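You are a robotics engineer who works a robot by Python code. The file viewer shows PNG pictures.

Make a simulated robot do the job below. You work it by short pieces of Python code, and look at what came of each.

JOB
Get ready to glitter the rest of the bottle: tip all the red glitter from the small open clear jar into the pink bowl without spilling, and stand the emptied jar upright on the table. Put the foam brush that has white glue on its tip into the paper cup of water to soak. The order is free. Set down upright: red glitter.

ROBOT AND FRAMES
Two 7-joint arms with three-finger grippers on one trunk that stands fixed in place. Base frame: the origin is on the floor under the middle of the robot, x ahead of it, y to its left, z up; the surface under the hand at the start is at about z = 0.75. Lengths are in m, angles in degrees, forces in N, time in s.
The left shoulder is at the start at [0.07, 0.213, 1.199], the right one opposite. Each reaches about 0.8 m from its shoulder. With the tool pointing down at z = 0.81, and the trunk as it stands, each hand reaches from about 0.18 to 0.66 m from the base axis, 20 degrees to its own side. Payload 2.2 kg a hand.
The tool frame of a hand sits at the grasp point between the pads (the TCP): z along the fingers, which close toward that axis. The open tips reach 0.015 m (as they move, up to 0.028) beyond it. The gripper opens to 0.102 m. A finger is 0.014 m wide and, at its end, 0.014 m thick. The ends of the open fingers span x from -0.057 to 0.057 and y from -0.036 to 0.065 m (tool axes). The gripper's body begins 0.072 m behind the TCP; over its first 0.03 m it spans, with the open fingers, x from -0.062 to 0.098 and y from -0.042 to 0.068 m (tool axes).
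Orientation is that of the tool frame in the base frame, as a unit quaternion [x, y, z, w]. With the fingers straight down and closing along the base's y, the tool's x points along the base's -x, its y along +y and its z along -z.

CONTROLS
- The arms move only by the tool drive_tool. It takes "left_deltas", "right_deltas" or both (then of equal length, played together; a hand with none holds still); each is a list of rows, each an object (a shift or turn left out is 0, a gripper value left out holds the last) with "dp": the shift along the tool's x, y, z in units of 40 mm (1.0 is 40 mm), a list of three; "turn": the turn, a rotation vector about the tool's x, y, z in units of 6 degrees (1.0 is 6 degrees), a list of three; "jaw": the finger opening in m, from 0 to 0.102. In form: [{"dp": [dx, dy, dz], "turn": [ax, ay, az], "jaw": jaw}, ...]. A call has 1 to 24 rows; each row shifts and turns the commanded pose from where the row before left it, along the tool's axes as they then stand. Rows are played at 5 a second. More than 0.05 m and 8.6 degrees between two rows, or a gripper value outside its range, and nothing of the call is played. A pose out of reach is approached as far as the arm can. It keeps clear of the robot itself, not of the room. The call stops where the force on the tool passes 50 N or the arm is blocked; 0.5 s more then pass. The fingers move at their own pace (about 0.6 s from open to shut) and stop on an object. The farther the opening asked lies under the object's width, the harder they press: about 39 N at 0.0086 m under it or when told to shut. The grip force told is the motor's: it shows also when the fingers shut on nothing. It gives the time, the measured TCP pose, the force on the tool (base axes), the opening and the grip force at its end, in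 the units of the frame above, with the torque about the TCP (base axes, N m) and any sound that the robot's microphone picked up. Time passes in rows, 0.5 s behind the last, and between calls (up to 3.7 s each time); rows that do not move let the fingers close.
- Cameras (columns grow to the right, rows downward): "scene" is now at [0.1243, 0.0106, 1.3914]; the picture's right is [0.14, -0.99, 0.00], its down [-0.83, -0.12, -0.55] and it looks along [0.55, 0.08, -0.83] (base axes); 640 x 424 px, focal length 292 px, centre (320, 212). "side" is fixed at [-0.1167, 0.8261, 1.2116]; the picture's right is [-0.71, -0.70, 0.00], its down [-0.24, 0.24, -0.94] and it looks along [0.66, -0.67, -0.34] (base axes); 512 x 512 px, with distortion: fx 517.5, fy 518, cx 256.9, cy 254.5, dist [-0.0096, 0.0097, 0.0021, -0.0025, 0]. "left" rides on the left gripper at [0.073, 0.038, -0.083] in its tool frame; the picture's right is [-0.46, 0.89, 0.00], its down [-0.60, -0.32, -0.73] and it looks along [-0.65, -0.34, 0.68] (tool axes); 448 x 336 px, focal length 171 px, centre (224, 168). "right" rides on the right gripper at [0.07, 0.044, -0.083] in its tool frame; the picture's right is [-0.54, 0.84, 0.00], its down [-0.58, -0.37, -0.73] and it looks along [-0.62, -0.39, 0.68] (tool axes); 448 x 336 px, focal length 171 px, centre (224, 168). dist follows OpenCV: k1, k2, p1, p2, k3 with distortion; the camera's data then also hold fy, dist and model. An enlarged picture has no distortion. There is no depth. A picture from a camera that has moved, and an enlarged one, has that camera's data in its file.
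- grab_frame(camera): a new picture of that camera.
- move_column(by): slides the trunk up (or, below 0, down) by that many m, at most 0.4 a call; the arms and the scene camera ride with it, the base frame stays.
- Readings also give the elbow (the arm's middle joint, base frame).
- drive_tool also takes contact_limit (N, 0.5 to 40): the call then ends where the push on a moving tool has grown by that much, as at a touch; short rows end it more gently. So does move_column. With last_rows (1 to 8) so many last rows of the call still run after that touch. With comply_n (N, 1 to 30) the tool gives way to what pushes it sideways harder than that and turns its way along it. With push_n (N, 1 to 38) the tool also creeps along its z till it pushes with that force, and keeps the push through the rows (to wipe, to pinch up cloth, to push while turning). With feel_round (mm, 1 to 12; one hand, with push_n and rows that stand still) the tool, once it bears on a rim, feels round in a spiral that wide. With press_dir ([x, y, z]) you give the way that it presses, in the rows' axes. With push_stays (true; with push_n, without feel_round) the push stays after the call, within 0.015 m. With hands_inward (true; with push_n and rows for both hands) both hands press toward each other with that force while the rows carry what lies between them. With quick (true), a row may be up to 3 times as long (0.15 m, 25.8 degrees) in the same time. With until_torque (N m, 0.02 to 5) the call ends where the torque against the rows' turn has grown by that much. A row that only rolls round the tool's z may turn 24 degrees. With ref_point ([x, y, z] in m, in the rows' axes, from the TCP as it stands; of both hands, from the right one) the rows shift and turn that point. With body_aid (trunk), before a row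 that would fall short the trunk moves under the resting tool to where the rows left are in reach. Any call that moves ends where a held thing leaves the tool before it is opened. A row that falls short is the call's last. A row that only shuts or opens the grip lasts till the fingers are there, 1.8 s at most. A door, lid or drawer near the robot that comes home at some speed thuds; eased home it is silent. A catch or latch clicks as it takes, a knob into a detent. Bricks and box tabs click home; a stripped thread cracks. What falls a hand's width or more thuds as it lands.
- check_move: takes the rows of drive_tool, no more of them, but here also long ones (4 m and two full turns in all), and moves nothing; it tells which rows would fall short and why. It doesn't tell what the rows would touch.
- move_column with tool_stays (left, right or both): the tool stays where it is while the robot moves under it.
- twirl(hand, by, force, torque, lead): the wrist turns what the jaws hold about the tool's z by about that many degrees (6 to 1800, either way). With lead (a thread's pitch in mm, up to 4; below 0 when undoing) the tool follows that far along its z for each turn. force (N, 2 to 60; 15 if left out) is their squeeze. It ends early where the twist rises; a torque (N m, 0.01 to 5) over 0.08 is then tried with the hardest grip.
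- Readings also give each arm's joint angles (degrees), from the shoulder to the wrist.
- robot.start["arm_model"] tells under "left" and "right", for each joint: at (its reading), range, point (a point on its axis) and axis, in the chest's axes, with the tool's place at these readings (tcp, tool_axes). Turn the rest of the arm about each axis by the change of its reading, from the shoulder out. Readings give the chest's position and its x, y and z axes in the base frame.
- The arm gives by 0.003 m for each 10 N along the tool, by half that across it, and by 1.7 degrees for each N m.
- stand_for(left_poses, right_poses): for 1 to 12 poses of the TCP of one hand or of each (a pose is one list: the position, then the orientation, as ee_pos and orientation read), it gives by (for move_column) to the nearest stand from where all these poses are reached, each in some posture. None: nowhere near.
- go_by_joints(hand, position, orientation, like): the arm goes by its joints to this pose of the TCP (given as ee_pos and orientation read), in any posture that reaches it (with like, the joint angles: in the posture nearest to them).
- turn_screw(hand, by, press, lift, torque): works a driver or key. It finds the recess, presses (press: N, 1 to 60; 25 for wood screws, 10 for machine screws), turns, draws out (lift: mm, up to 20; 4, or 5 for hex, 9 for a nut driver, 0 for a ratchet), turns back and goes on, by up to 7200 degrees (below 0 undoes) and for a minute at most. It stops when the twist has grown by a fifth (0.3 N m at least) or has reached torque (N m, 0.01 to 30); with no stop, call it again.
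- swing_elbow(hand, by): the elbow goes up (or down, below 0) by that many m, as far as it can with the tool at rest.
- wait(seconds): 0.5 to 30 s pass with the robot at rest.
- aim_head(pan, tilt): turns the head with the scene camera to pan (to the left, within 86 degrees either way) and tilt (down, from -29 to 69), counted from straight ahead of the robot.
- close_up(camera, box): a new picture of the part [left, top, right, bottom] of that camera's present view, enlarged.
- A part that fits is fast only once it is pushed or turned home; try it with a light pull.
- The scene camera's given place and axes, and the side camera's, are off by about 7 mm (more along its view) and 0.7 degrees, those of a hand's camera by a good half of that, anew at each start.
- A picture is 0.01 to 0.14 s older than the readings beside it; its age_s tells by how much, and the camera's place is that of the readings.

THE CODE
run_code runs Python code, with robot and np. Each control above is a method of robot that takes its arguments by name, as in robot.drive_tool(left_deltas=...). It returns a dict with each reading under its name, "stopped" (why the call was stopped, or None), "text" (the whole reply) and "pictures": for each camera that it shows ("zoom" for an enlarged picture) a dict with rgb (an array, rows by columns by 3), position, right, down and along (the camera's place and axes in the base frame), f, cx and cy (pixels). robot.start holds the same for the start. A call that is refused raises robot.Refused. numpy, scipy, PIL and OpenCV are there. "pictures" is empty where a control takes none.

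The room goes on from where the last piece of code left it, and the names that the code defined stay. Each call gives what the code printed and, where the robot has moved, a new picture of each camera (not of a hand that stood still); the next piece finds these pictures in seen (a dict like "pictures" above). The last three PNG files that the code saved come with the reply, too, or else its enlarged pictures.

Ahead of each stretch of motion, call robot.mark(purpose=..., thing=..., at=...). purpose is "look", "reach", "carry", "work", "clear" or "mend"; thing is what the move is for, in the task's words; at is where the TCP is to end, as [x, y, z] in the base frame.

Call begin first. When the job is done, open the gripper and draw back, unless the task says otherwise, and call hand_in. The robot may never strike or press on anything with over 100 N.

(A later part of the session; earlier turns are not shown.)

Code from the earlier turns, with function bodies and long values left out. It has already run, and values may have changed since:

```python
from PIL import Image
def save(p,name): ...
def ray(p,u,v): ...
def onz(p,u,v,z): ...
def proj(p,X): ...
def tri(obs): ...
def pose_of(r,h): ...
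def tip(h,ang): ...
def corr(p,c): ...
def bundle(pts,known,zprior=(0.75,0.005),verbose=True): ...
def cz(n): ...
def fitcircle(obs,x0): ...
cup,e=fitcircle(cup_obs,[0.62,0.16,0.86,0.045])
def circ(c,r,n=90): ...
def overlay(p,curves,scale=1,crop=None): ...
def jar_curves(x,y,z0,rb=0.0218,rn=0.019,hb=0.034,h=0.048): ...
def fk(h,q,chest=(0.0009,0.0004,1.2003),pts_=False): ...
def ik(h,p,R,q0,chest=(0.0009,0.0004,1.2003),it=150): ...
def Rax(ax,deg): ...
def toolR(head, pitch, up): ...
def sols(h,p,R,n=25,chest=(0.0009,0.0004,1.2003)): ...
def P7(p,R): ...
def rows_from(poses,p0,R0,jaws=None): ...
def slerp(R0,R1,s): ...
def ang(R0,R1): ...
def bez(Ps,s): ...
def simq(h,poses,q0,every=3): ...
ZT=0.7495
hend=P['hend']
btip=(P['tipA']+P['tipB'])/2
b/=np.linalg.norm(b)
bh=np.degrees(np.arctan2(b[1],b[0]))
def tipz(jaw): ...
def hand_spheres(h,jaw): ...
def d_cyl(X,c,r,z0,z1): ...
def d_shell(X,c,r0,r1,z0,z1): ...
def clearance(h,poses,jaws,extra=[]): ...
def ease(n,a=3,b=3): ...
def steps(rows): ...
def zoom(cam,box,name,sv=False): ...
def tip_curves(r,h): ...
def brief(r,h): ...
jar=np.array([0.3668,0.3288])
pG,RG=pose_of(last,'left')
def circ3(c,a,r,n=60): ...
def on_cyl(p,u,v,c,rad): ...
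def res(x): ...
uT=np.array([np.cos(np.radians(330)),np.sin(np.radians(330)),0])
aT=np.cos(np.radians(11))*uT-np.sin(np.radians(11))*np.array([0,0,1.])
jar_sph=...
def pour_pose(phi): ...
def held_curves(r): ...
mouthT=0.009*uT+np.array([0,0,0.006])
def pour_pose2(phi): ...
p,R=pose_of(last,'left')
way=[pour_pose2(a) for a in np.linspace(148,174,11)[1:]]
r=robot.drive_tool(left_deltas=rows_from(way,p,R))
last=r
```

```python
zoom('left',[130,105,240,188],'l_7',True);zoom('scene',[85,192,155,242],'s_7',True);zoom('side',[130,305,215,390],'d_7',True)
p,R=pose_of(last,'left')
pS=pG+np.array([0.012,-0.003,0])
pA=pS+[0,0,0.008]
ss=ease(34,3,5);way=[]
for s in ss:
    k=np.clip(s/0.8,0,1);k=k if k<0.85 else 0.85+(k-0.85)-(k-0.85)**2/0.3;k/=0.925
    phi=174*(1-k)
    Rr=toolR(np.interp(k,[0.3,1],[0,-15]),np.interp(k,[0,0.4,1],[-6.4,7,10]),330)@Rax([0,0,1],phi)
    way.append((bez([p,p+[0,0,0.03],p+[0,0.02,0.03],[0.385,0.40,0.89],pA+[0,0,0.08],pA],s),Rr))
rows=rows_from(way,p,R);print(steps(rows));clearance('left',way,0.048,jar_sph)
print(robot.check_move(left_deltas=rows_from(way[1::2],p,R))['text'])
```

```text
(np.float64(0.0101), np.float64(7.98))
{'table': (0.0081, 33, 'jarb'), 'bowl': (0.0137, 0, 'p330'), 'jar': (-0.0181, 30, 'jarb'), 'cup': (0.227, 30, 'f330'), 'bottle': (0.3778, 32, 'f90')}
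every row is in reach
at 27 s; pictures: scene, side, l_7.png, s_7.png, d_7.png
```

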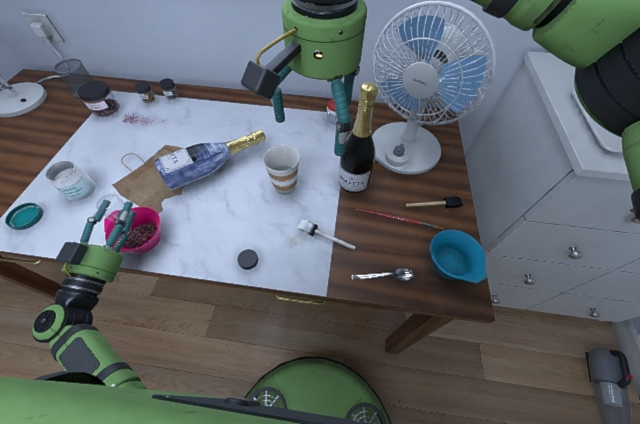

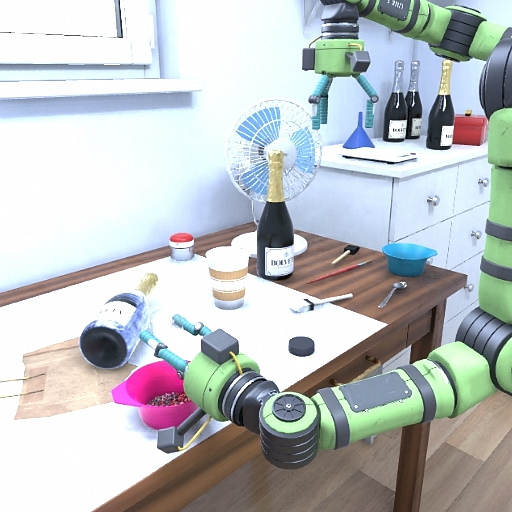

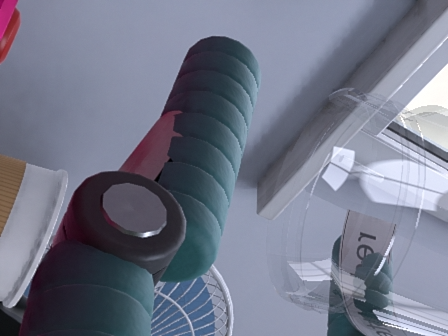

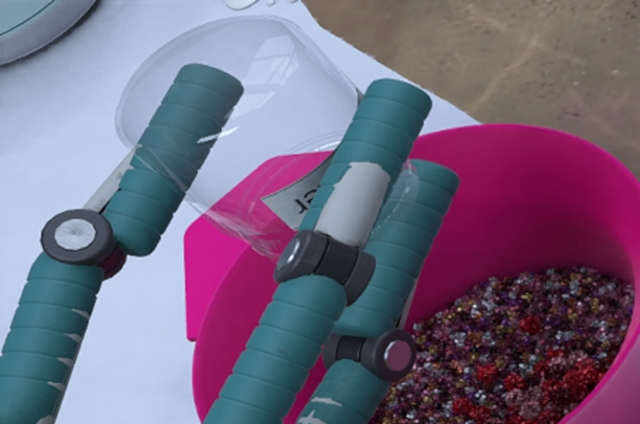

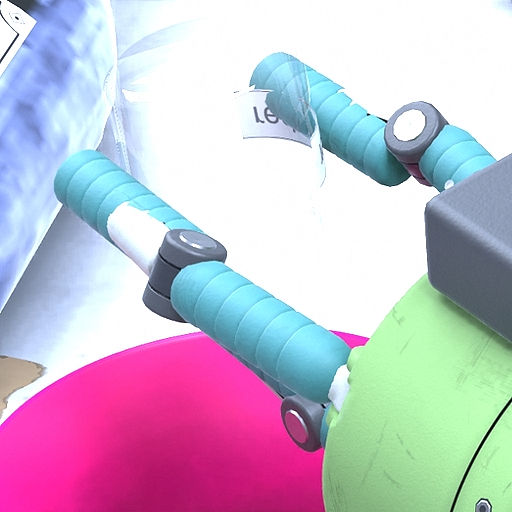

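```python
pA=pS+[0,0,0.012]
w=np.r_[0.5,np.ones(20),0.8,0.5,0.15];ks=np.cumsum(w)/w.sum()
ss=ease(24,1,3);way=[]
for s,k in zip(ss,ks):
    Rr=toolR(np.interp(k,[0.3,1],[0,-15]),np.interp(k,[0,0.4,1],[-6.4,7,10]),330)@Rax([0,0,1],174*(1-k))
    way.append((bez([p,p+[0,0,0.03],p+[0,0.0,0.03],[0.385,0.39,0.89],pA+[0,0,0.07],pA],s),Rr))
rows=rows_from(way,p,R);print(steps(rows));clearance('left',way,0.048,jar_sph)
assert steps(rows)[1]<8.55
robot.mark(purpose='carry',thing='emptied jar, to stand upright on the table',at=pS.tolist())
r=robot.drive_tool(left_deltas=rows);last=r;brief(r,'left');print(pose_of(r,'left')[0]-pA)
zoom('left',[160,105,300,210],'l_8');zoom('scene',[150,228,220,283],'s_8');zoom('side',[210,325,300,415],'d_8')
cv_=held_curves(last)
for n,sc in (('l_8',2),('s_8',1.5),('d_8',1.5)): Image.fromarray(overlay(cz(n),cv_,sc)).save(n+'.png')
```

```text
(np.float64(0.0127), np.float64(8.07))
{'table': (0.0121, 23, 'jarb'), 'bowl': (0.0163, 0, 'p330'), 'jar': (-0.0182, 22, 'jarb'), 'cup': (0.2252, 20, 'f330'), 'bottle': (0.3778, 23, 'f90')}
stopped: None t 32.7
  ee_pos [0.3697, 0.3282, 0.8078]
  orientation [0.709, -0.296, 0.635, -0.082]
  force [-0.6, 0.1, -0.9]
  torque [0.01, 0.0, -0.01]
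  finger_gap 0.0449
  grip_force 19.1
  joint angles [-20.6, -9.9, 45.3, 104.0, 90.1, -61.2, 57.2]
  elbow [-0.0177, 0.1803, 0.9114]
["left joints allow a turn about the tool's z of: [220.0, -110.0]", 'chest position: [0.0005, 0.0002, 1.1996]']
[-0.0013  0.0007  0.0023]
at 33 s; pictures: scene, left, side, l_8.png, s_8.png, d_8.png
```

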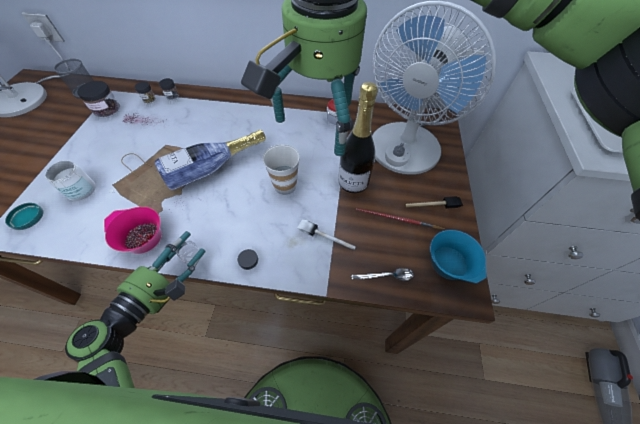

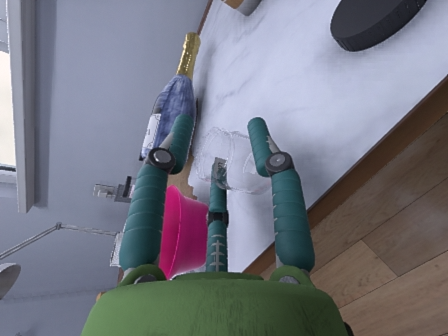

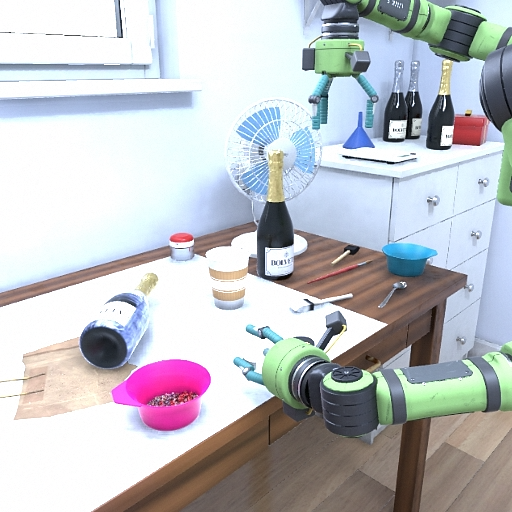

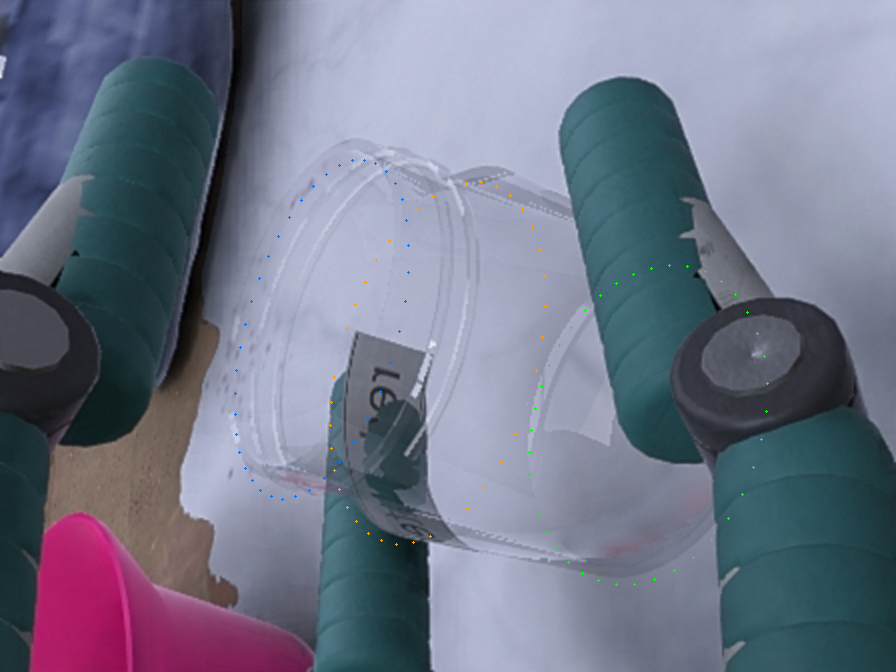

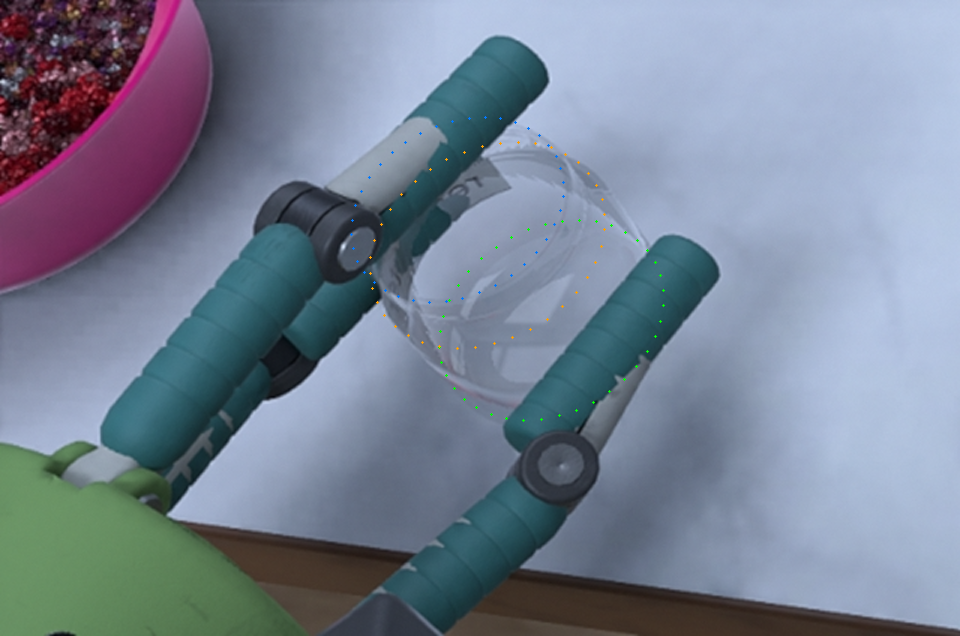

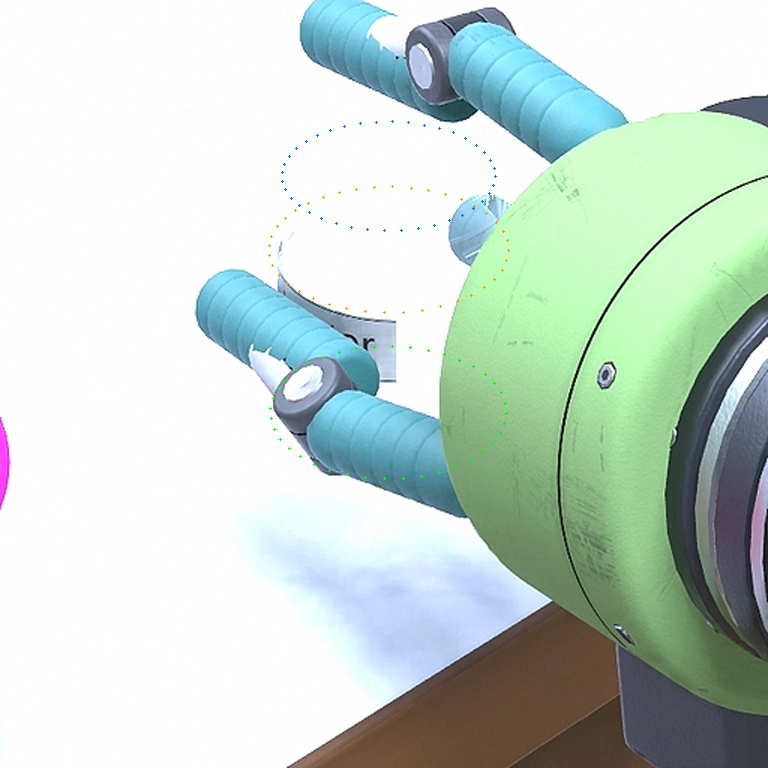

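```python
p,R=pose_of(last,'left')
zs=[0.804,0.800,0.797,0.795,0.7938,0.7926,0.7914,0.7902]
way=[(np.array([p[0],p[1],z]),RG) for z in zs]
r=robot.drive_tool(left_deltas=rows_from(way,p,R),contact_limit=3);last=r;brief(r,'left')
```

```text
stopped: stopped in row 8 (left hand): the force on the tool changed by as much as was asked; the commanded pose now lies on the row's line, as far along as the tool got t 34.9
  ee_pos [0.3704, 0.3275, 0.7929]
  orientation [0.708, -0.293, 0.637, -0.086]
  force [0.3, 0.3, -0.1]
  torque [-0.02, 0.03, 0.0]
  finger_gap 0.0449
  grip_force 19.5
  joint angles [-19.7, -9.9, 45.6, 100.1, 91.7, -61.2, 53.2]
  elbow [-0.013, 0.1812, 0.9089]
["left joints allow a turn about the tool's z of: [220.0, -120.0]", 'chest position: [0.0005, 0.0002, 1.1996]', "stopped in row 8 (left hand): the force on the tool changed by as much as was asked; the commanded pose now lies on the row's line, as far along as the tool got"]
at 35 s; pictures: scene, left, side
```

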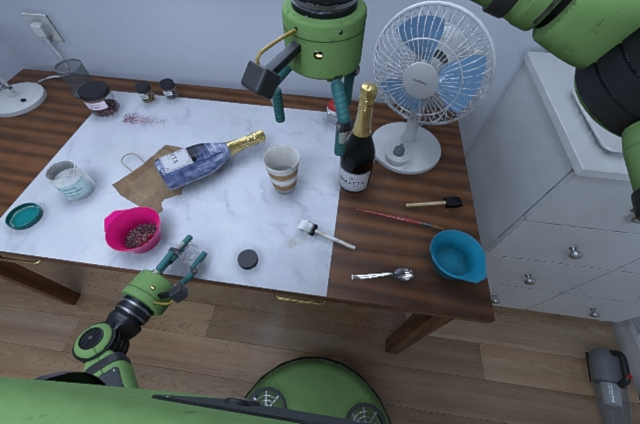

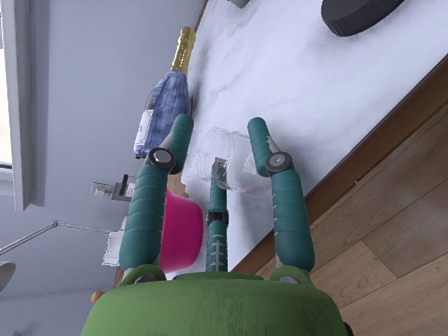

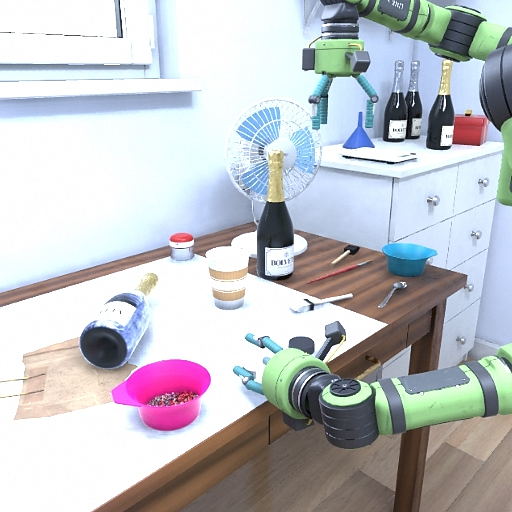

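```python
p,R=pose_of(last,'left')
pE=np.array([0.27,0.375,0.83])
ss=ease(9,2,2)
way=[(p,R)]*2+[(bez([p,p-0.07*R[:,2],pE],s),R) for s in ss]
jaws=[0.056,0.072,0.078]+[None]*8
rows=rows_from(way,p,R,jaws)
jar=jar+(p-pG)[:2]
clearance('left',way[1:],0.075)
c=robot.check_move(left_deltas=rows)['text'];print(c)
assert c.startswith('every')
robot.mark(purpose='clear',thing='emptied jar',at=pE.tolist())
r=robot.drive_tool(left_deltas=rows);last=r;brief(r,'left')
zoom('left',[130,40,330,190],'l_9',True);zoom('scene',[85,190,225,285],'s_9',True);zoom('side',[100,300,300,500],'d_9',True)
```

```text
{'table': (0.0114, 0, 'k210'), 'bowl': (0.0392, 0, 'k210'), 'jar': (0.0098, 0, 'f210'), 'cup': (0.2295, 0, 'f330'), 'bottle': (0.3763, 0, 'f90')}
every row is in reach
stopped: None t 38.0
  ee_pos [0.2693, 0.3752, 0.8307]
  orientation [0.708, -0.294, 0.636, -0.085]
  force [-0.9, 0.6, -1.1]
  torque [-0.01, 0.0, 0.01]
  finger_gap 0.076
  grip_force 0.2
  joint angles [-31.9, -7.5, 55.6, 106.1, 104.2, -70.1, 54.7]
  elbow [-0.0774, 0.1986, 0.9337]
["left joints allow a turn about the tool's z of: [220.0, -150.0]", 'chest position: [0.0005, 0.0002, 1.1996]']
at 38 s; pictures: scene, left, side, l_9.png, s_9.png, d_9.png
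```

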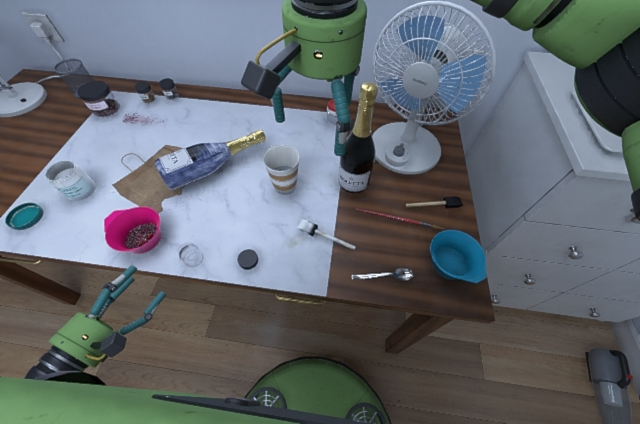

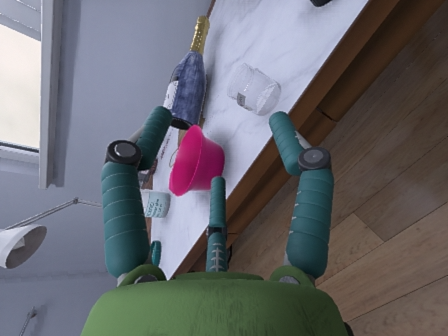

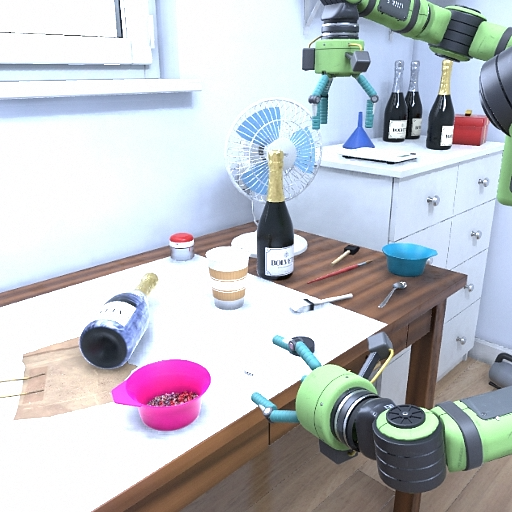

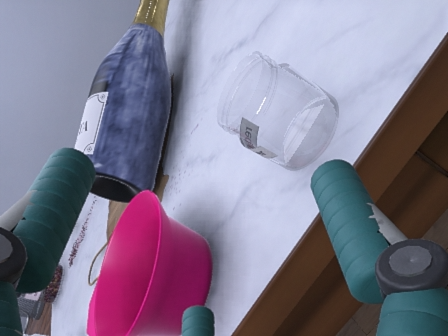

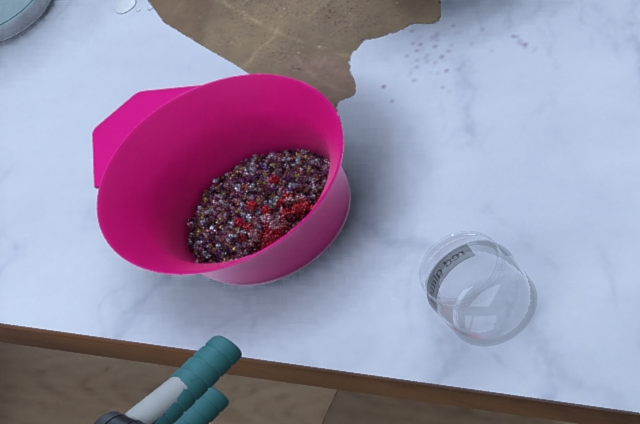

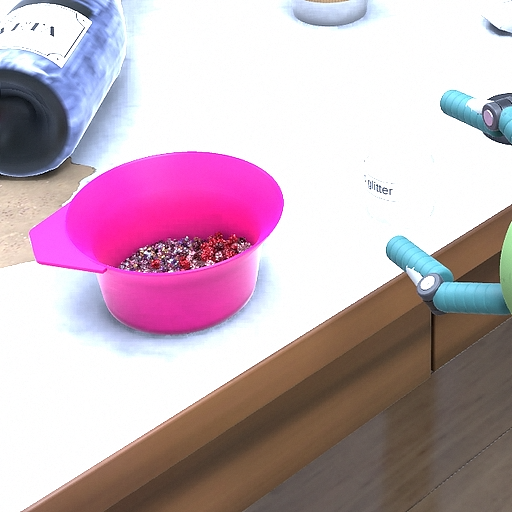

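```python
UP=240
eu=np.array([np.cos(np.radians(UP)),np.sin(np.radians(UP)),0])      # toward the handle's end, tool frame
es=np.array([np.cos(np.radians(330)),np.sin(np.radians(330)),0])    # the single finger
Rb=toolR(bh-180,90,UP)
gp=np.r_[(hend+0.022*b)[:2],ZT+0.0052]
rodT=0.004*es+np.array([0,0,0.0236])
pb=gp-Rb@rodT
def brush_sph(rodT,eu,d_end=0.022):
    w_=np.cross([0,0,1],eu);o=[(rodT+eu*(d_end-t),0.005,'rod') for t in np.linspace(0.005,0.105,15)]
    for t,rr in ((0.11,0.0075),(0.122,0.0075),(0.135,0.0075),(0.147,0.003)):
        for k in (-1,0,1): o.append((rodT+eu*(d_end-t)+k*w_*(0.0145-rr),rr,'foam'))
    return o
p,R=pose_of(last,'right')
preb=pb+[0,0,0.035]
ss=ease(16,3,4)
way1=[(bez([p,[preb[0],preb[1],0.95],preb],s),slerp(R,Rb,s)) for s in ss]
jaws1=[None]*4+[0.085,0.07,0.055,0.042]+[None]*8
rows1=rows_from(way1,p,R,jaws1);print(pb,steps(rows1));clearance('right',way1,0.1)
def carry_way(p0,R0,HF,rodT,eu,d_end=0.022):
    tipT=rodT+eu*(d_end-0.15)
    Rf=toolR(HF,20,UP);hd=np.array([np.cos(np.radians(HF)),np.sin(np.radians(HF)),0])
    ptop=np.r_[cup[:2],0.885]-0.006*hd-Rf@tipT
    pend=np.r_[cup[:2],ZT+0.007]-0.015*hd-Rf@tipT
    w=np.r_[0,0.4,np.ones(19),0.8,0.5,0.2];ks=np.cumsum(w)/w.sum()
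    tt=np.linspace(0,1,200);Rs=[toolR(bh-180+(HF-bh+180)*(1-(1-t)**1.3),90-70*t**2,UP) for t in tt]
    L=np.r_[0,np.cumsum([ang(a,b_) for a,b_ in zip(Rs,Rs[1:])])];out=[]
    for s,k in zip(ease(24,2,3),ks):
        t=np.interp(k,L/L[-1],tt)
        out.append((bez([p0,p0+[0,0,0.13],[0.50,0.02,1.02],ptop+[-0.05,-0.05,0.02],ptop],s),toolR(bh-180+(HF-bh+180)*(1-(1-t)**1.3),90-70*t**2,UP)))
    return out,ptop,pend,Rf
for HF in (20,30):
    way2,ptop,pend,Rf=carry_way(pb,Rb,HF,rodT,eu)
    print(HF,ptop,pend,steps(rows_from(way2,pb,Rb)))
    clearance('right',way2,0.016,brush_sph(rodT,eu));clearance('right',[(ptop+(pend-ptop)*s,Rf) for s in np.linspace(0,1,10)],0.035,brush_sph(rodT,eu))
    allw=way1[3::4]+[(pb,Rb)]+way2[1::2]+[(pend,Rf)]
    print(robot.check_move(right_deltas=rows_from(allw,p,R))['text'])
    simq('right',way1+[(pb,Rb)]+way2+[(pend,Rf)],last['right_joint angles'],4)
```

```text
[ 0.4657 -0.0267  0.7783] (np.float64(0.0292), np.float64(3.85))
{'table': (0.0478, 15, 'f90'), 'bowl': (0.3327, 15, 'cam'), 'jar': (0.2476, 15, 'cam'), 'cup': (0.1214, 13, 'k90'), 'bottle': (0.0849, 11, 'box')}
20 [0.635  0.1674 1.0134] [0.6266 0.1643 0.8849] (np.float64(0.0234), np.float64(7.39))
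{'table': (0.0057, 0, 'foam'), 'bowl': (0.2989, 5, 'foam'), 'jar': (0.2105, 4, 'foam'), 'cup': (0.0322, 21, 'foam'), 'bottle': (0.0788, 4, 'box')}
{'table': (0.0068, 9, 'foam'), 'bowl': (0.2507, 9, 'box'), 'jar': (0.1987, 9, 'box'), 'cup': (0.0019, 9, 'k90'), 'bottle': (0.0988, 1, 'cam')}
every row is in reach
   3 [0.457 0.017 1.06 ] [ 97.  12. -86.  89. -83.  96. -93.] 0.0 [[0.37, -0.25, 1.24], [0.46, 0.02, 1.27]]
   7 [ 0.463 -0.011  0.955] [ 88.  17. -93.  93. -92.  86. -79.] 0.0 [[0.37, -0.27, 1.19], [0.46, -0.01, 1.17]]
   11 [ 0.465 -0.025  0.858] [  78.   17.  -99.   89. -101.   78.  -66.] 0.0 [[0.36, -0.28, 1.14], [0.47, -0.02, 1.07]]
   15 [ 0.466 -0.027  0.813] [  74.   16. -101.   84. -105.   74.  -60.] 0.0 [[0.36, -0.27, 1.11], [0.47, -0.03, 1.03]]
   19 [ 0.467 -0.024  0.825] [  76.   16. -101.   84. -103.   75.  -70.] 0.0 [[0.36, -0.27, 1.12], [0.47, -0.02, 1.04]]
   23 [ 0.483 -0.005  0.909] [ 85.  11. -99.  84. -96.  83. -98.] 0.0 [[0.37, -0.24, 1.17], [0.48, 0.01, 1.12]]
   27 [0.512 0.031 0.971] [  93.    2.  -99.   77.  -97.   88. -124.] 0.0 [[0.37, -0.2, 1.21], [0.47, 0.06, 1.18]]
   31 [0.553 0.078 1.008] [  98.   -5. -102.   74. -107.   82. -144.] 0.0 [[0.37, -0.16, 1.24], [0.46, 0.1, 1.2]]
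   35 [0.598 0.129 1.02 ] [  99.   -7. -109.   76. -127.   66. -149.] 0.0 [[0.36, -0.15, 1.24], [0.44, 0.11, 1.16]]
   39 [0.633 0.165 1.014] [  93.   -8. -116.   74. -160.   54. -135.] 0.0 [[0.37, -0.15, 1.2], [0.45, 0.1, 1.09]]
   41 [0.627 0.164 0.885] [  87.  -21. -145.   60. -162.   45. -107.] 0.0131 [[0.34, -0.09, 1.16], [0.44, 0.09, 0.97]]
30 [0.6332 0.1695 1.0134] [0.6254 0.165  0.8849] (np.float64(0.0234), np.float64(7.81))
{'table': (0.0057, 0, 'foam'), 'bowl': (0.2991, 5, 'foam'), 'jar': (0.2104, 4, 'foam'), 'cup': (0.0322, 21, 'foam'), 'bottle': (0.0792, 4, 'box')}
{'table': (0.0068, 9, 'foam'), 'bowl': (0.2639, 9, 'box'), 'jar': (0.2095, 9, 'box'), 'cup': (0.0019, 9, 'k90'), 'bottle': (0.0802, 1, 'cam')}
right hand would fall short: row 18 (row 18: joint 5 at its end (1 is at the shoulder); short by 0.123 m and 1.0 degrees; another posture of the arm reaches the last pose; with body_aid the robot looks for a place from which the rows are in reach)
   3 [0.457 0.017 1.06 ] [ 97.  12. -86.  89. -83.  96. -93.] 0.0 [[0.37, -0.25, 1.24], [0.46, 0.02, 1.27]]
   7 [ 0.463 -0.011  0.955] [ 88.  17. -93.  93. -92.  86. -79.] 0.0 [[0.37, -0.27, 1.19], [0.46, -0.01, 1.17]]
   11 [ 0.465 -0.025  0.858] [  78.   17.  -99.   89. -101.   78.  -66.] 0.0 [[0.36, -0.28, 1.14], [0.47, -0.02, 1.07]]
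   15 [ 0.466 -0.027  0.813] [  74.   16. -101.   84. -105.   74.  -60.] 0.0 [[0.36, -0.27, 1.11], [0.47, -0.03, 1.03]]
   19 [ 0.467 -0.024  0.825] [  76.   16. -101.   84. -103.   74.  -71.] 0.0 [[0.36, -0.27, 1.12], [0.47, -0.02, 1.04]]
   23 [ 0.482 -0.005  0.909] [  85.   12.  -99.   84.  -96.   83. -100.] 0.0 [[0.37, -0.25, 1.17], [0.48, 0.01, 1.12]]
   27 [0.512 0.031 0.971] [  93.    3.  -99.   78.  -97.   87. -128.] 0.0 [[0.37, -0.2, 1.21], [0.47, 0.06, 1.18]]
   31 [0.552 0.079 1.008] [  98.   -3. -101.   76. -107.   80. -149.] 0.0 [[0.37, -0.17, 1.24], [0.45, 0.09, 1.2]]
   35 [0.597 0.131 1.02 ] [  98.   -3. -107.   80. -128.   61. -156.] 0.0 [[0.37, -0.17, 1.23], [0.45, 0.09, 1.16]]
   39 [0.631 0.167 1.014] [ 105.  -11. -134.   76. -162.   38. -114.] 0.0016 [[0.36, -0.13, 1.26], [0.46, 0.07, 1.09]]
   40 [0.633 0.17  1.013] [ 107.  -15. -139.   75. -162.   38. -108.] 0.0059 [[0.35, -0.12, 1.26], [0.46, 0.07, 1.09]]
   41 [0.625 0.165 0.885] [  92.  -21. -145.   59. -162.   37.  -97.] 0.0293 [[0.35, -0.09, 1.19], [0.46, 0.09, 1.01]]
at 38 s; pictures: scene, side
```

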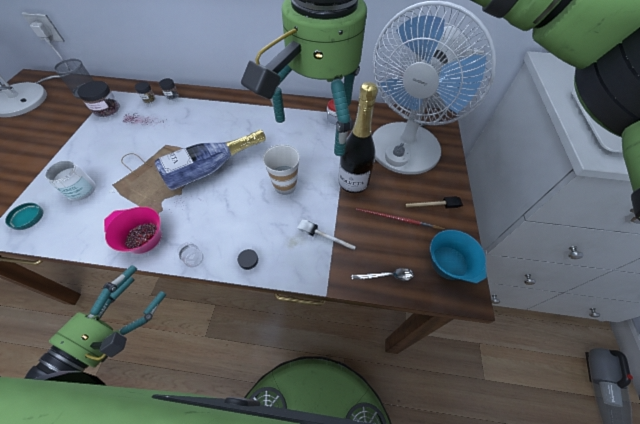

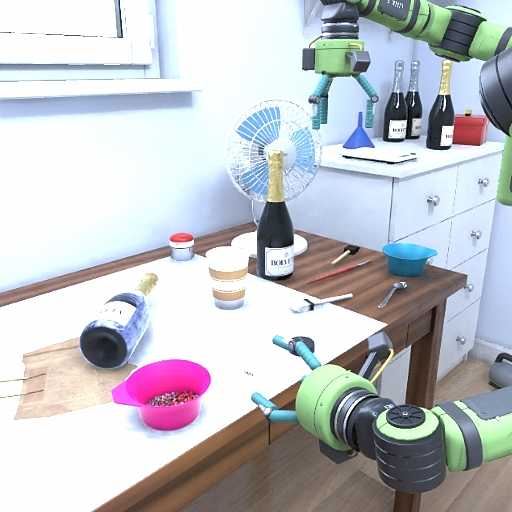

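```python
DE=0.020
gp=np.r_[(hend+DE*b)[:2],ZT+0.0052];pb=gp-Rb@rodT
def carry_way(p0,R0,HF,rodT,eu,d_end,PF=22,rows_n=24):
    tipT=rodT+eu*(d_end-0.15)
    Rf=toolR(HF,PF,UP);hd=np.array([np.cos(np.radians(HF)),np.sin(np.radians(HF)),0]);sd=Rf@es
    ptop=np.r_[cup[:2],0.882]-0.004*hd+0.004*sd-Rf@tipT
    pend=np.r_[cup[:2],ZT+0.010]-0.014*hd+0.004*sd-Rf@tipT
    w=np.r_[0,0.4,np.ones(rows_n-5),0.8,0.5,0.2];ks=np.cumsum(w)/w.sum()
    f=lambda t:toolR(bh-180+(HF-bh+180)*(1-(1-t)**1.3),90-(90-PF)*t**1.7,UP)
    tt=np.linspace(0,1,200);Rs=[f(t) for t in tt]
    L=np.r_[0,np.cumsum([ang(a,b_) for a,b_ in zip(Rs,Rs[1:])])];out=[]
    for s,k in zip(ease(rows_n,2,3),ks):
        out.append((bez([p0,p0+[0,0,0.13],[0.50,0.02,1.0],ptop+[-0.05,-0.05,0.02],ptop],s),f(np.interp(k,L/L[-1],tt))))
    return out,ptop,pend,Rf
for HF in (0,5,10,15):
    way2,ptop,pend,Rf=carry_way(pb,Rb,HF,rodT,eu,DE)
    print(HF,ptop,pend,steps(rows_from(way2,pb,Rb)))
    clearance('right',[(ptop+(pend-ptop)*s,Rf) for s in np.linspace(0,1,10)],0.032);
    allw=way1[3::4]+[(pb,Rb)]+way2[1::2]+[((ptop+pend)/2,Rf),(pend,Rf),(pend-[0,0,0.015],Rf),(pend-[0,0,0.03],Rf),(pend-[0,0,0.05],Rf)]
    print(robot.check_move(right_deltas=rows_from(allw,p,R))['text'])
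    simq('right',way1+[(pb,Rb)]+way2+[((ptop+pend)/2,Rf),(pend,Rf)],last['right_joint angles'],41)
```

```text
0 [0.6445 0.1583 1.0114] [0.6345 0.1583 0.8889] (np.float64(0.0228), np.float64(6.4))
{'table': (0.0742, 9, 'cam'), 'bowl': (0.2373, 9, 'box'), 'jar': (0.1813, 9, 'body'), 'cup': (0.0098, 9, 'f90'), 'bottle': (0.1059, 5, 'k330')}
right hand would fall short: row 19, 20, 21, 22 (row 19: the arm would meet the robot's body; short by 0.041 m and 0.0 degrees; the last pose is in reach with the trunk moved by -0.15 m; with body_aid the robot looks for a place from which the rows are in reach)
   40 [0.645 0.158 1.011] [  91.  -21. -119.   56. -146.   66. -133.] 0.0 [[0.34, -0.08, 1.19], [0.45, 0.16, 1.09]]
   42 [0.635 0.158 0.889] [  73.  -21. -121.   47. -162.   61. -128.] 0.0139 [[0.33, -0.08, 1.11], [0.44, 0.14, 0.98]]
5 [0.6445 0.1603 1.0114] [0.6345 0.1594 0.8889] (np.float64(0.0228), np.float64(6.6))
{'table': (0.0742, 9, 'cam'), 'bowl': (0.2421, 9, 'box'), 'jar': (0.191, 9, 'body'), 'cup': (0.0098, 9, 'f90'), 'bottle': (0.1048, 5, 'k330')}
right hand would fall short: row 19, 20, 21, 22 (row 19: the arm would meet the robot's body; short by 0.009 m and 0.0 degrees; the last pose is in reach with the trunk moved by -0.15 m; with body_aid the robot looks for a place from which the rows are in reach)
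   40 [0.644 0.16  1.011] [  94.  -19. -122.   61. -146.   62. -131.] 0.0 [[0.35, -0.09, 1.21], [0.45, 0.14, 1.09]]
   42 [0.634 0.159 0.889] [  75.  -21. -125.   48. -162.   57. -127.] 0.0062 [[0.33, -0.08, 1.11], [0.44, 0.14, 0.97]]
10 [0.6442 0.1622 1.0114] [0.6343 0.1605 0.8889] (np.float64(0.0228), np.float64(6.81))
{'table': (0.0742, 9, 'cam'), 'bowl': (0.2475, 9, 'box'), 'jar': (0.2008, 9, 'body'), 'cup': (0.0098, 9, 'f90'), 'bottle': (0.1039, 5, 'k330')}
right hand would fall short: row 21, 22 (row 21: the arm would meet the robot's body; short by 0.01 m and 0.0 degrees; the last pose is in reach with the trunk moved by -0.1 m; with body_aid the robot looks for a place from which the rows are in reach)
   40 [0.644 0.162 1.011] [  94.  -15. -121.   65. -150.   58. -132.] 0.0 [[0.36, -0.11, 1.21], [0.45, 0.13, 1.09]]
   42 [0.634 0.16  0.889] [  77.  -21. -130.   49. -162.   54. -123.] 0.0001 [[0.33, -0.08, 1.12], [0.44, 0.13, 0.97]]
15 [0.6438 0.1642 1.0114] [0.6341 0.1616 0.8889] (np.float64(0.0228), np.float64(7.01))
{'table': (0.0742, 9, 'cam'), 'bowl': (0.2526, 9, 'box'), 'jar': (0.2046, 9, 'box'), 'cup': (0.0098, 9, 'f90'), 'bottle': (0.1019, 1, 'cam')}
right hand would fall short: row 22 (row 22: the arm would meet the robot's body; short by 0.018 m and 0.0 degrees; the last pose is in reach with the trunk moved by -0.1 m; with body_aid the robot looks for a place from which the rows are in reach)
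   40 [0.644 0.164 1.011] [  94.  -12. -119.   68. -155.   55. -133.] 0.0 [[0.36, -0.13, 1.2], [0.45, 0.11, 1.09]]
   42 [0.634 0.162 0.889] [  81.  -20. -136.   53. -162.   49. -117.] 0.0001 [[0.34, -0.09, 1.14], [0.44, 0.11, 0.97]]
at 38 s; pictures: scene, side
```

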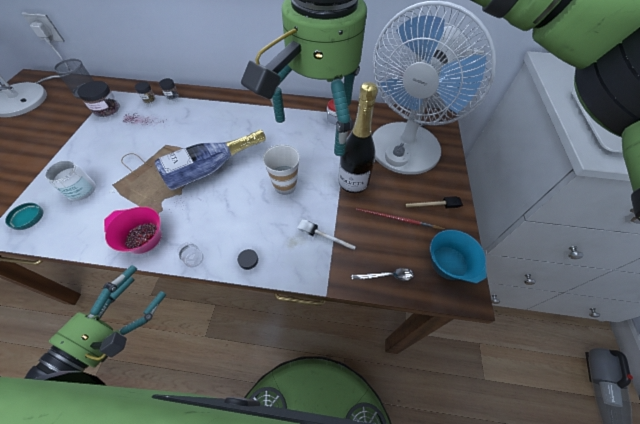

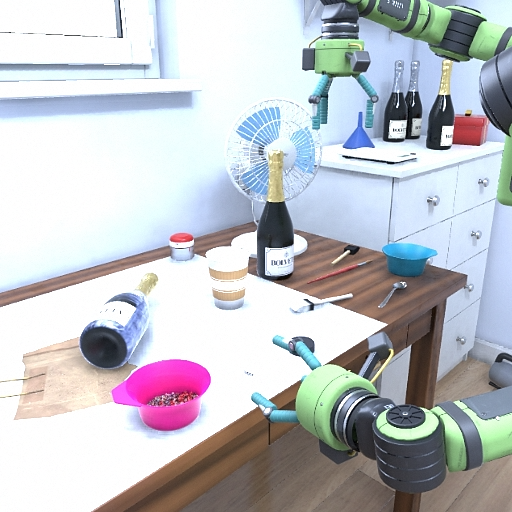

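```python
p,R=pose_of(last,'right')
preb=pb+[0,0,0.028]
ss=ease(15,3,4)
way1=[(bez([p,[preb[0],preb[1],0.95],preb],s),slerp(R,Rb,s)) for s in ss]
jaws1=[None]*3+[0.085,0.07,0.055,0.042]+[None]*8
robot.mark(purpose='reach',thing='foam brush with white glue on its tip',at=pb.tolist())
r=robot.drive_tool(right_deltas=rows_from(way1,p,R,jaws1));last=r;brief(r,'right');print(pose_of(r,'right')[0]-preb)
zoom('right',[60,20,400,275],'r_2');zoom('scene',[285,195,385,270],'s_2');zoom('side',[280,245,385,350],'d_2')
line=np.linspace(hend+[0,0,0.001],btip+[0,0,0.001],31)
cv_=[line]+tip_curves(last,'right')
for n,sc in (('r_2',3),('s_2',2),('d_2',2)): Image.fromarray(overlay(cz(n),cv_,sc)).save(n+'.png')
```

```text
stopped: None t 41.5
  ee_pos [0.4635, -0.028, 0.8064]
  orientation [0.408, 0.913, 0.001, 0.0]
  force [0.2, 1.3, 0.1]
  torque [0.02, 0.02, 0.01]
  finger_gap 0.0403
  grip_force 0.1
  joint angles [72.6, 16.3, -100.2, 83.7, -105.5, 73.6, -60.6]
  elbow [0.352, -0.2731, 1.104]
["right joints allow a turn about the tool's z of: [260.0, -110.0]", 'chest position: [0.0005, 0.0001, 1.1996]']
[-0.0015  0.0006  0.0001]
at 42 s; pictures: scene, right, side, r_2.png, s_2.png, d_2.png
```

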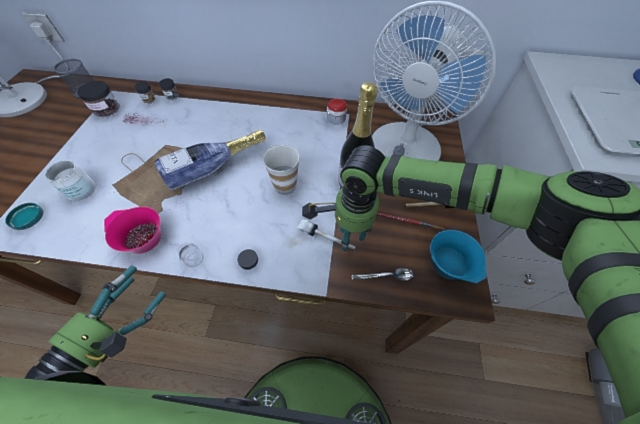

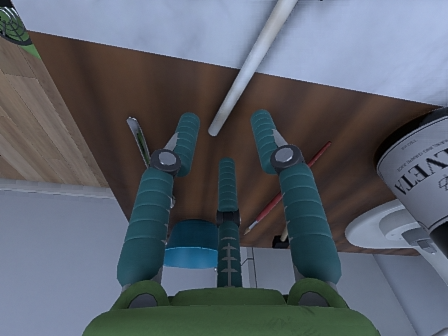

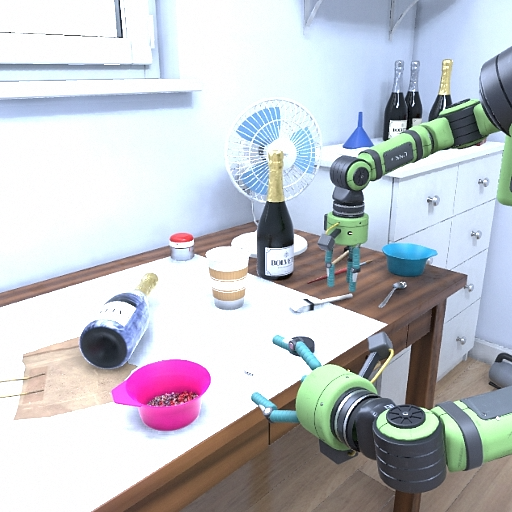

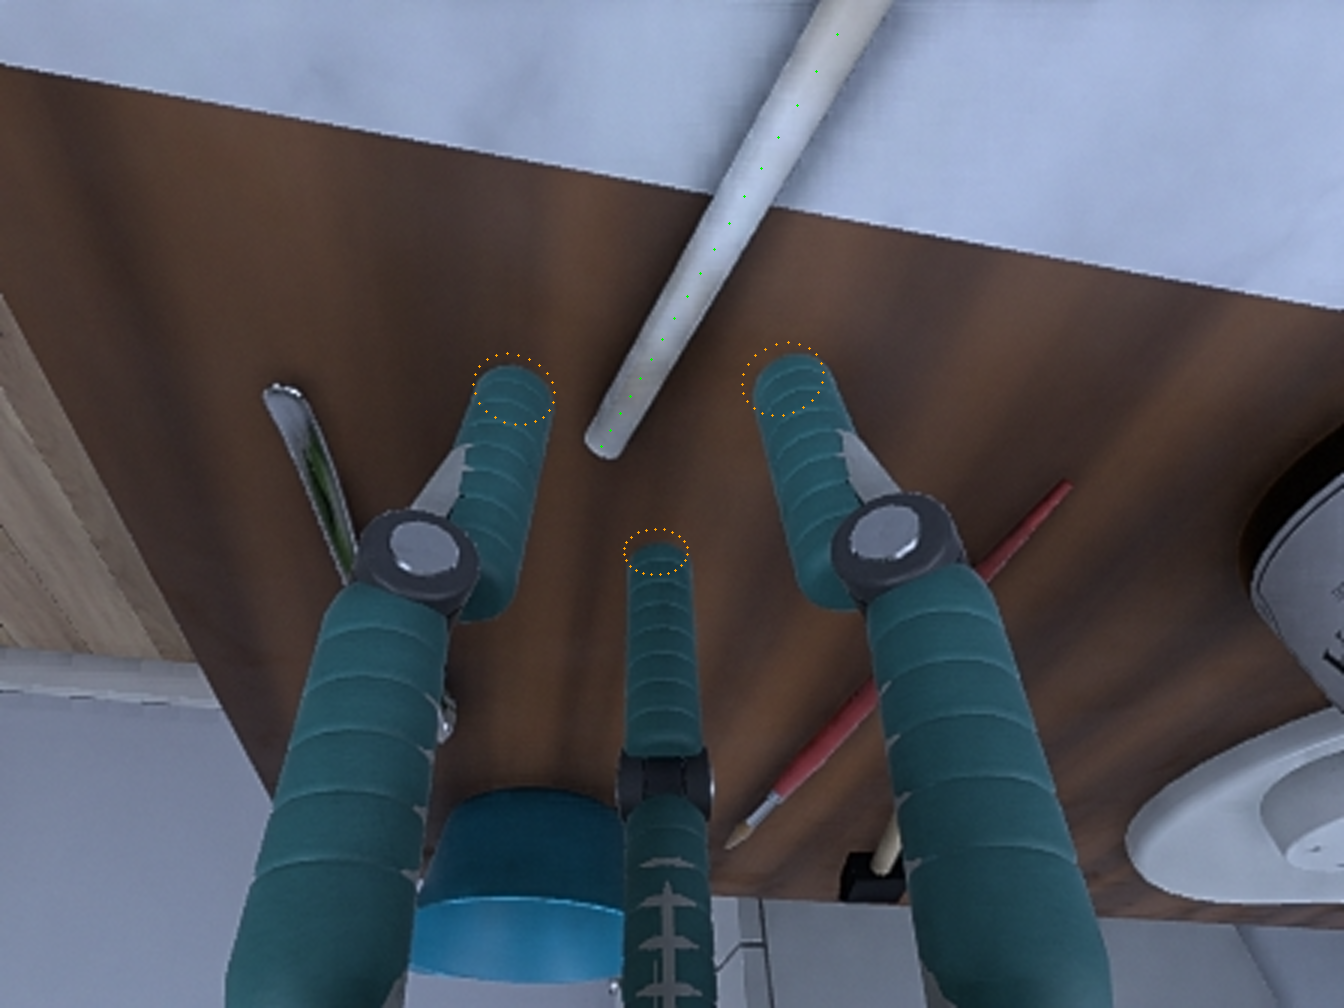

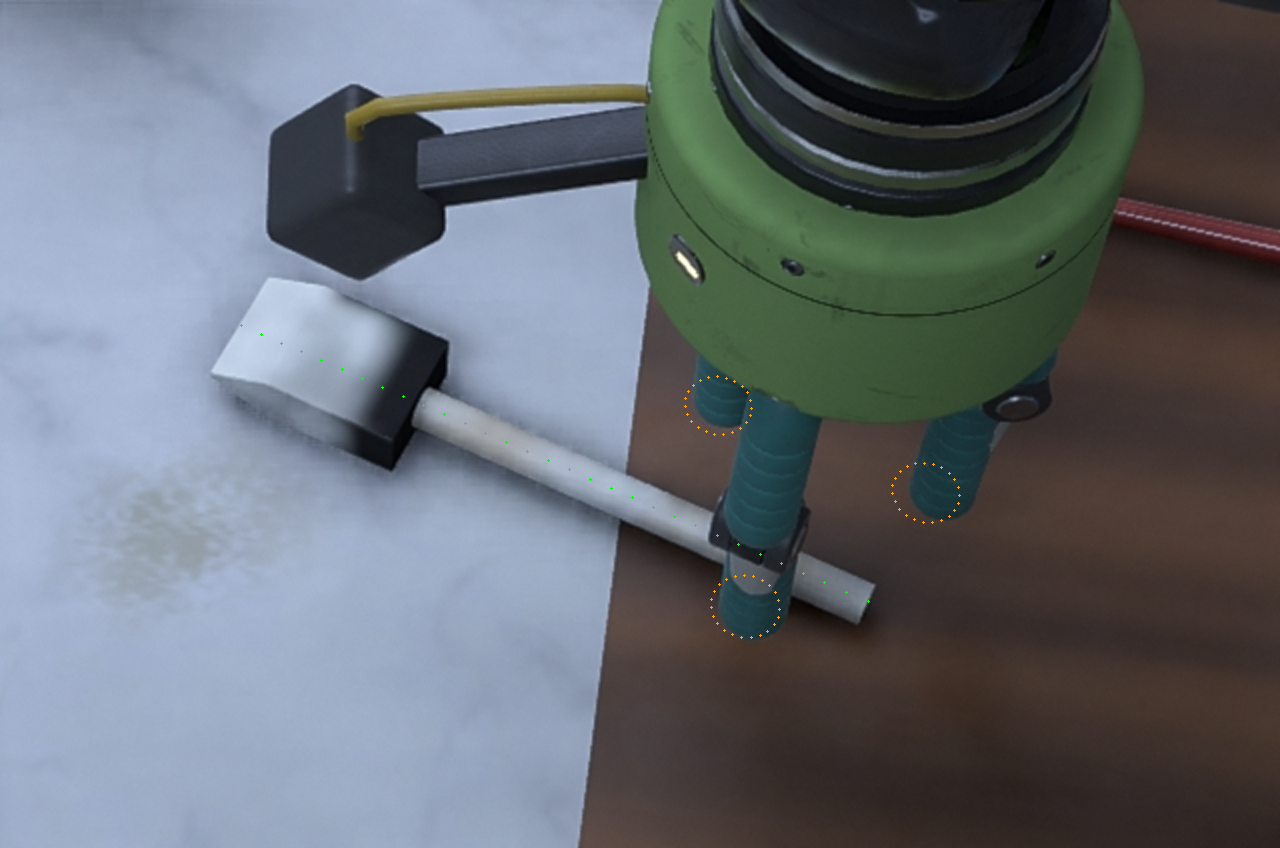

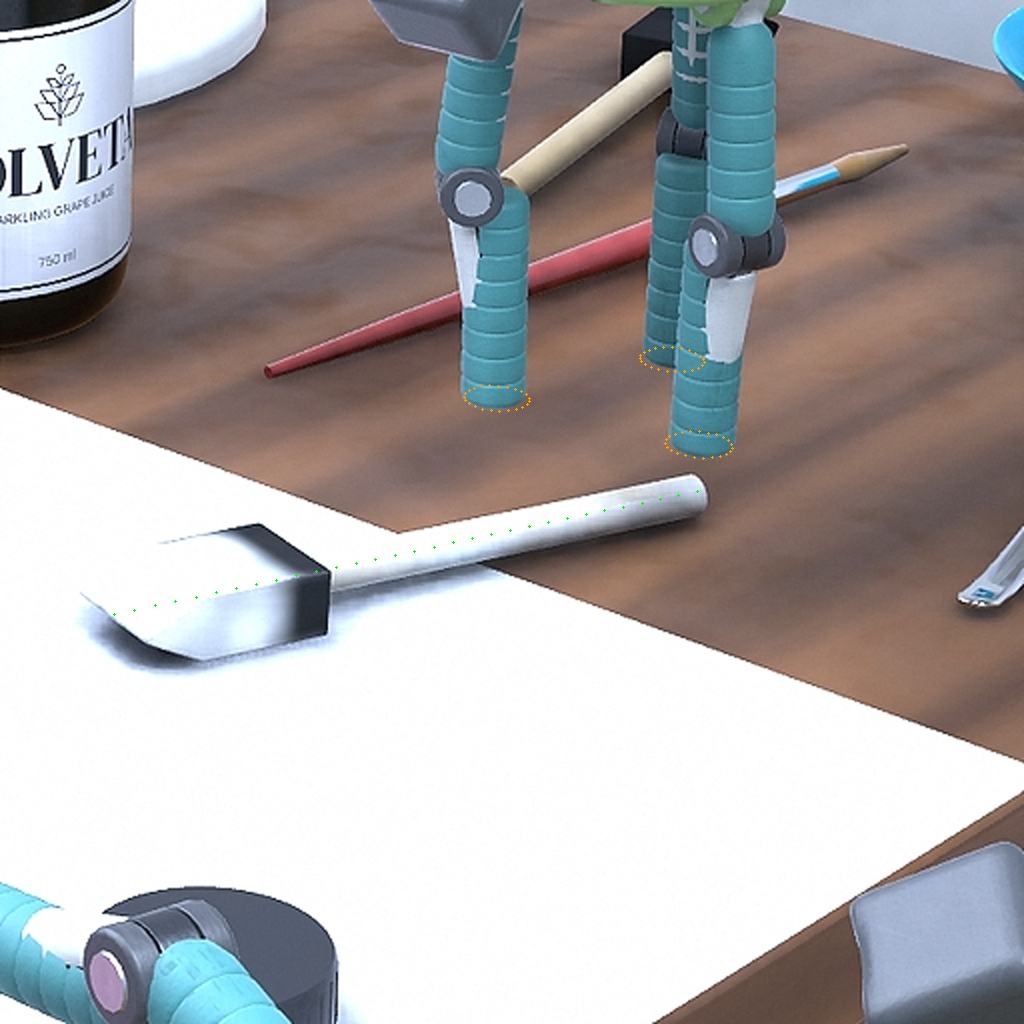

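```python
p,R=pose_of(last,'right')
pb2=pb+0.0015*b
zs=[0.801,0.796,0.791,0.786,0.782,0.780,0.7788,0.7778,0.777]
way=[(np.r_[p[:2]+(pb2[:2]-p[:2])*min(1,(i+1)/4),z],Rb) for i,z in enumerate(zs)]
jaws=[0.036]+[None]*8
r=robot.drive_tool(right_deltas=rows_from(way,p,R,jaws),contact_limit=3);last=r;brief(r,'right');print(pose_of(r,'right')[0]-pb2)
zoom('right',[130,60,330,210],'r_2');zoom('scene',[285,195,385,270],'s_2');zoom('side',[285,255,370,340],'d_2')
cv_=[line]+tip_curves(last,'right')
for n,sc in (('r_2',2),('s_2',1.5),('d_2',2)): Image.fromarray(overlay(cz(n),cv_,sc)).save(n+'.png')
```

```text
stopped: None t 43.6
  ee_pos [0.4662, -0.0296, 0.7782]
  orientation [0.408, 0.913, 0.0, 0.0]
  force [0.2, 0.5, 0.4]
  torque [-0.07, 0.0, 0.0]
  finger_gap 0.0346
  grip_force 0.0
  joint angles [69.8, 14.7, -101.3, 79.0, -107.0, 70.8, -62.6]
  elbow [0.3503, -0.2609, 1.092]
["right joints allow a turn about the tool's z of: [260.0, -110.0]", 'chest position: [0.0005, 0.0002, 1.1996]']
[ 0.0007 -0.0024 -0.0001]
at 44 s; pictures: scene, right, side, r_2.png, s_2.png, d_2.png
```

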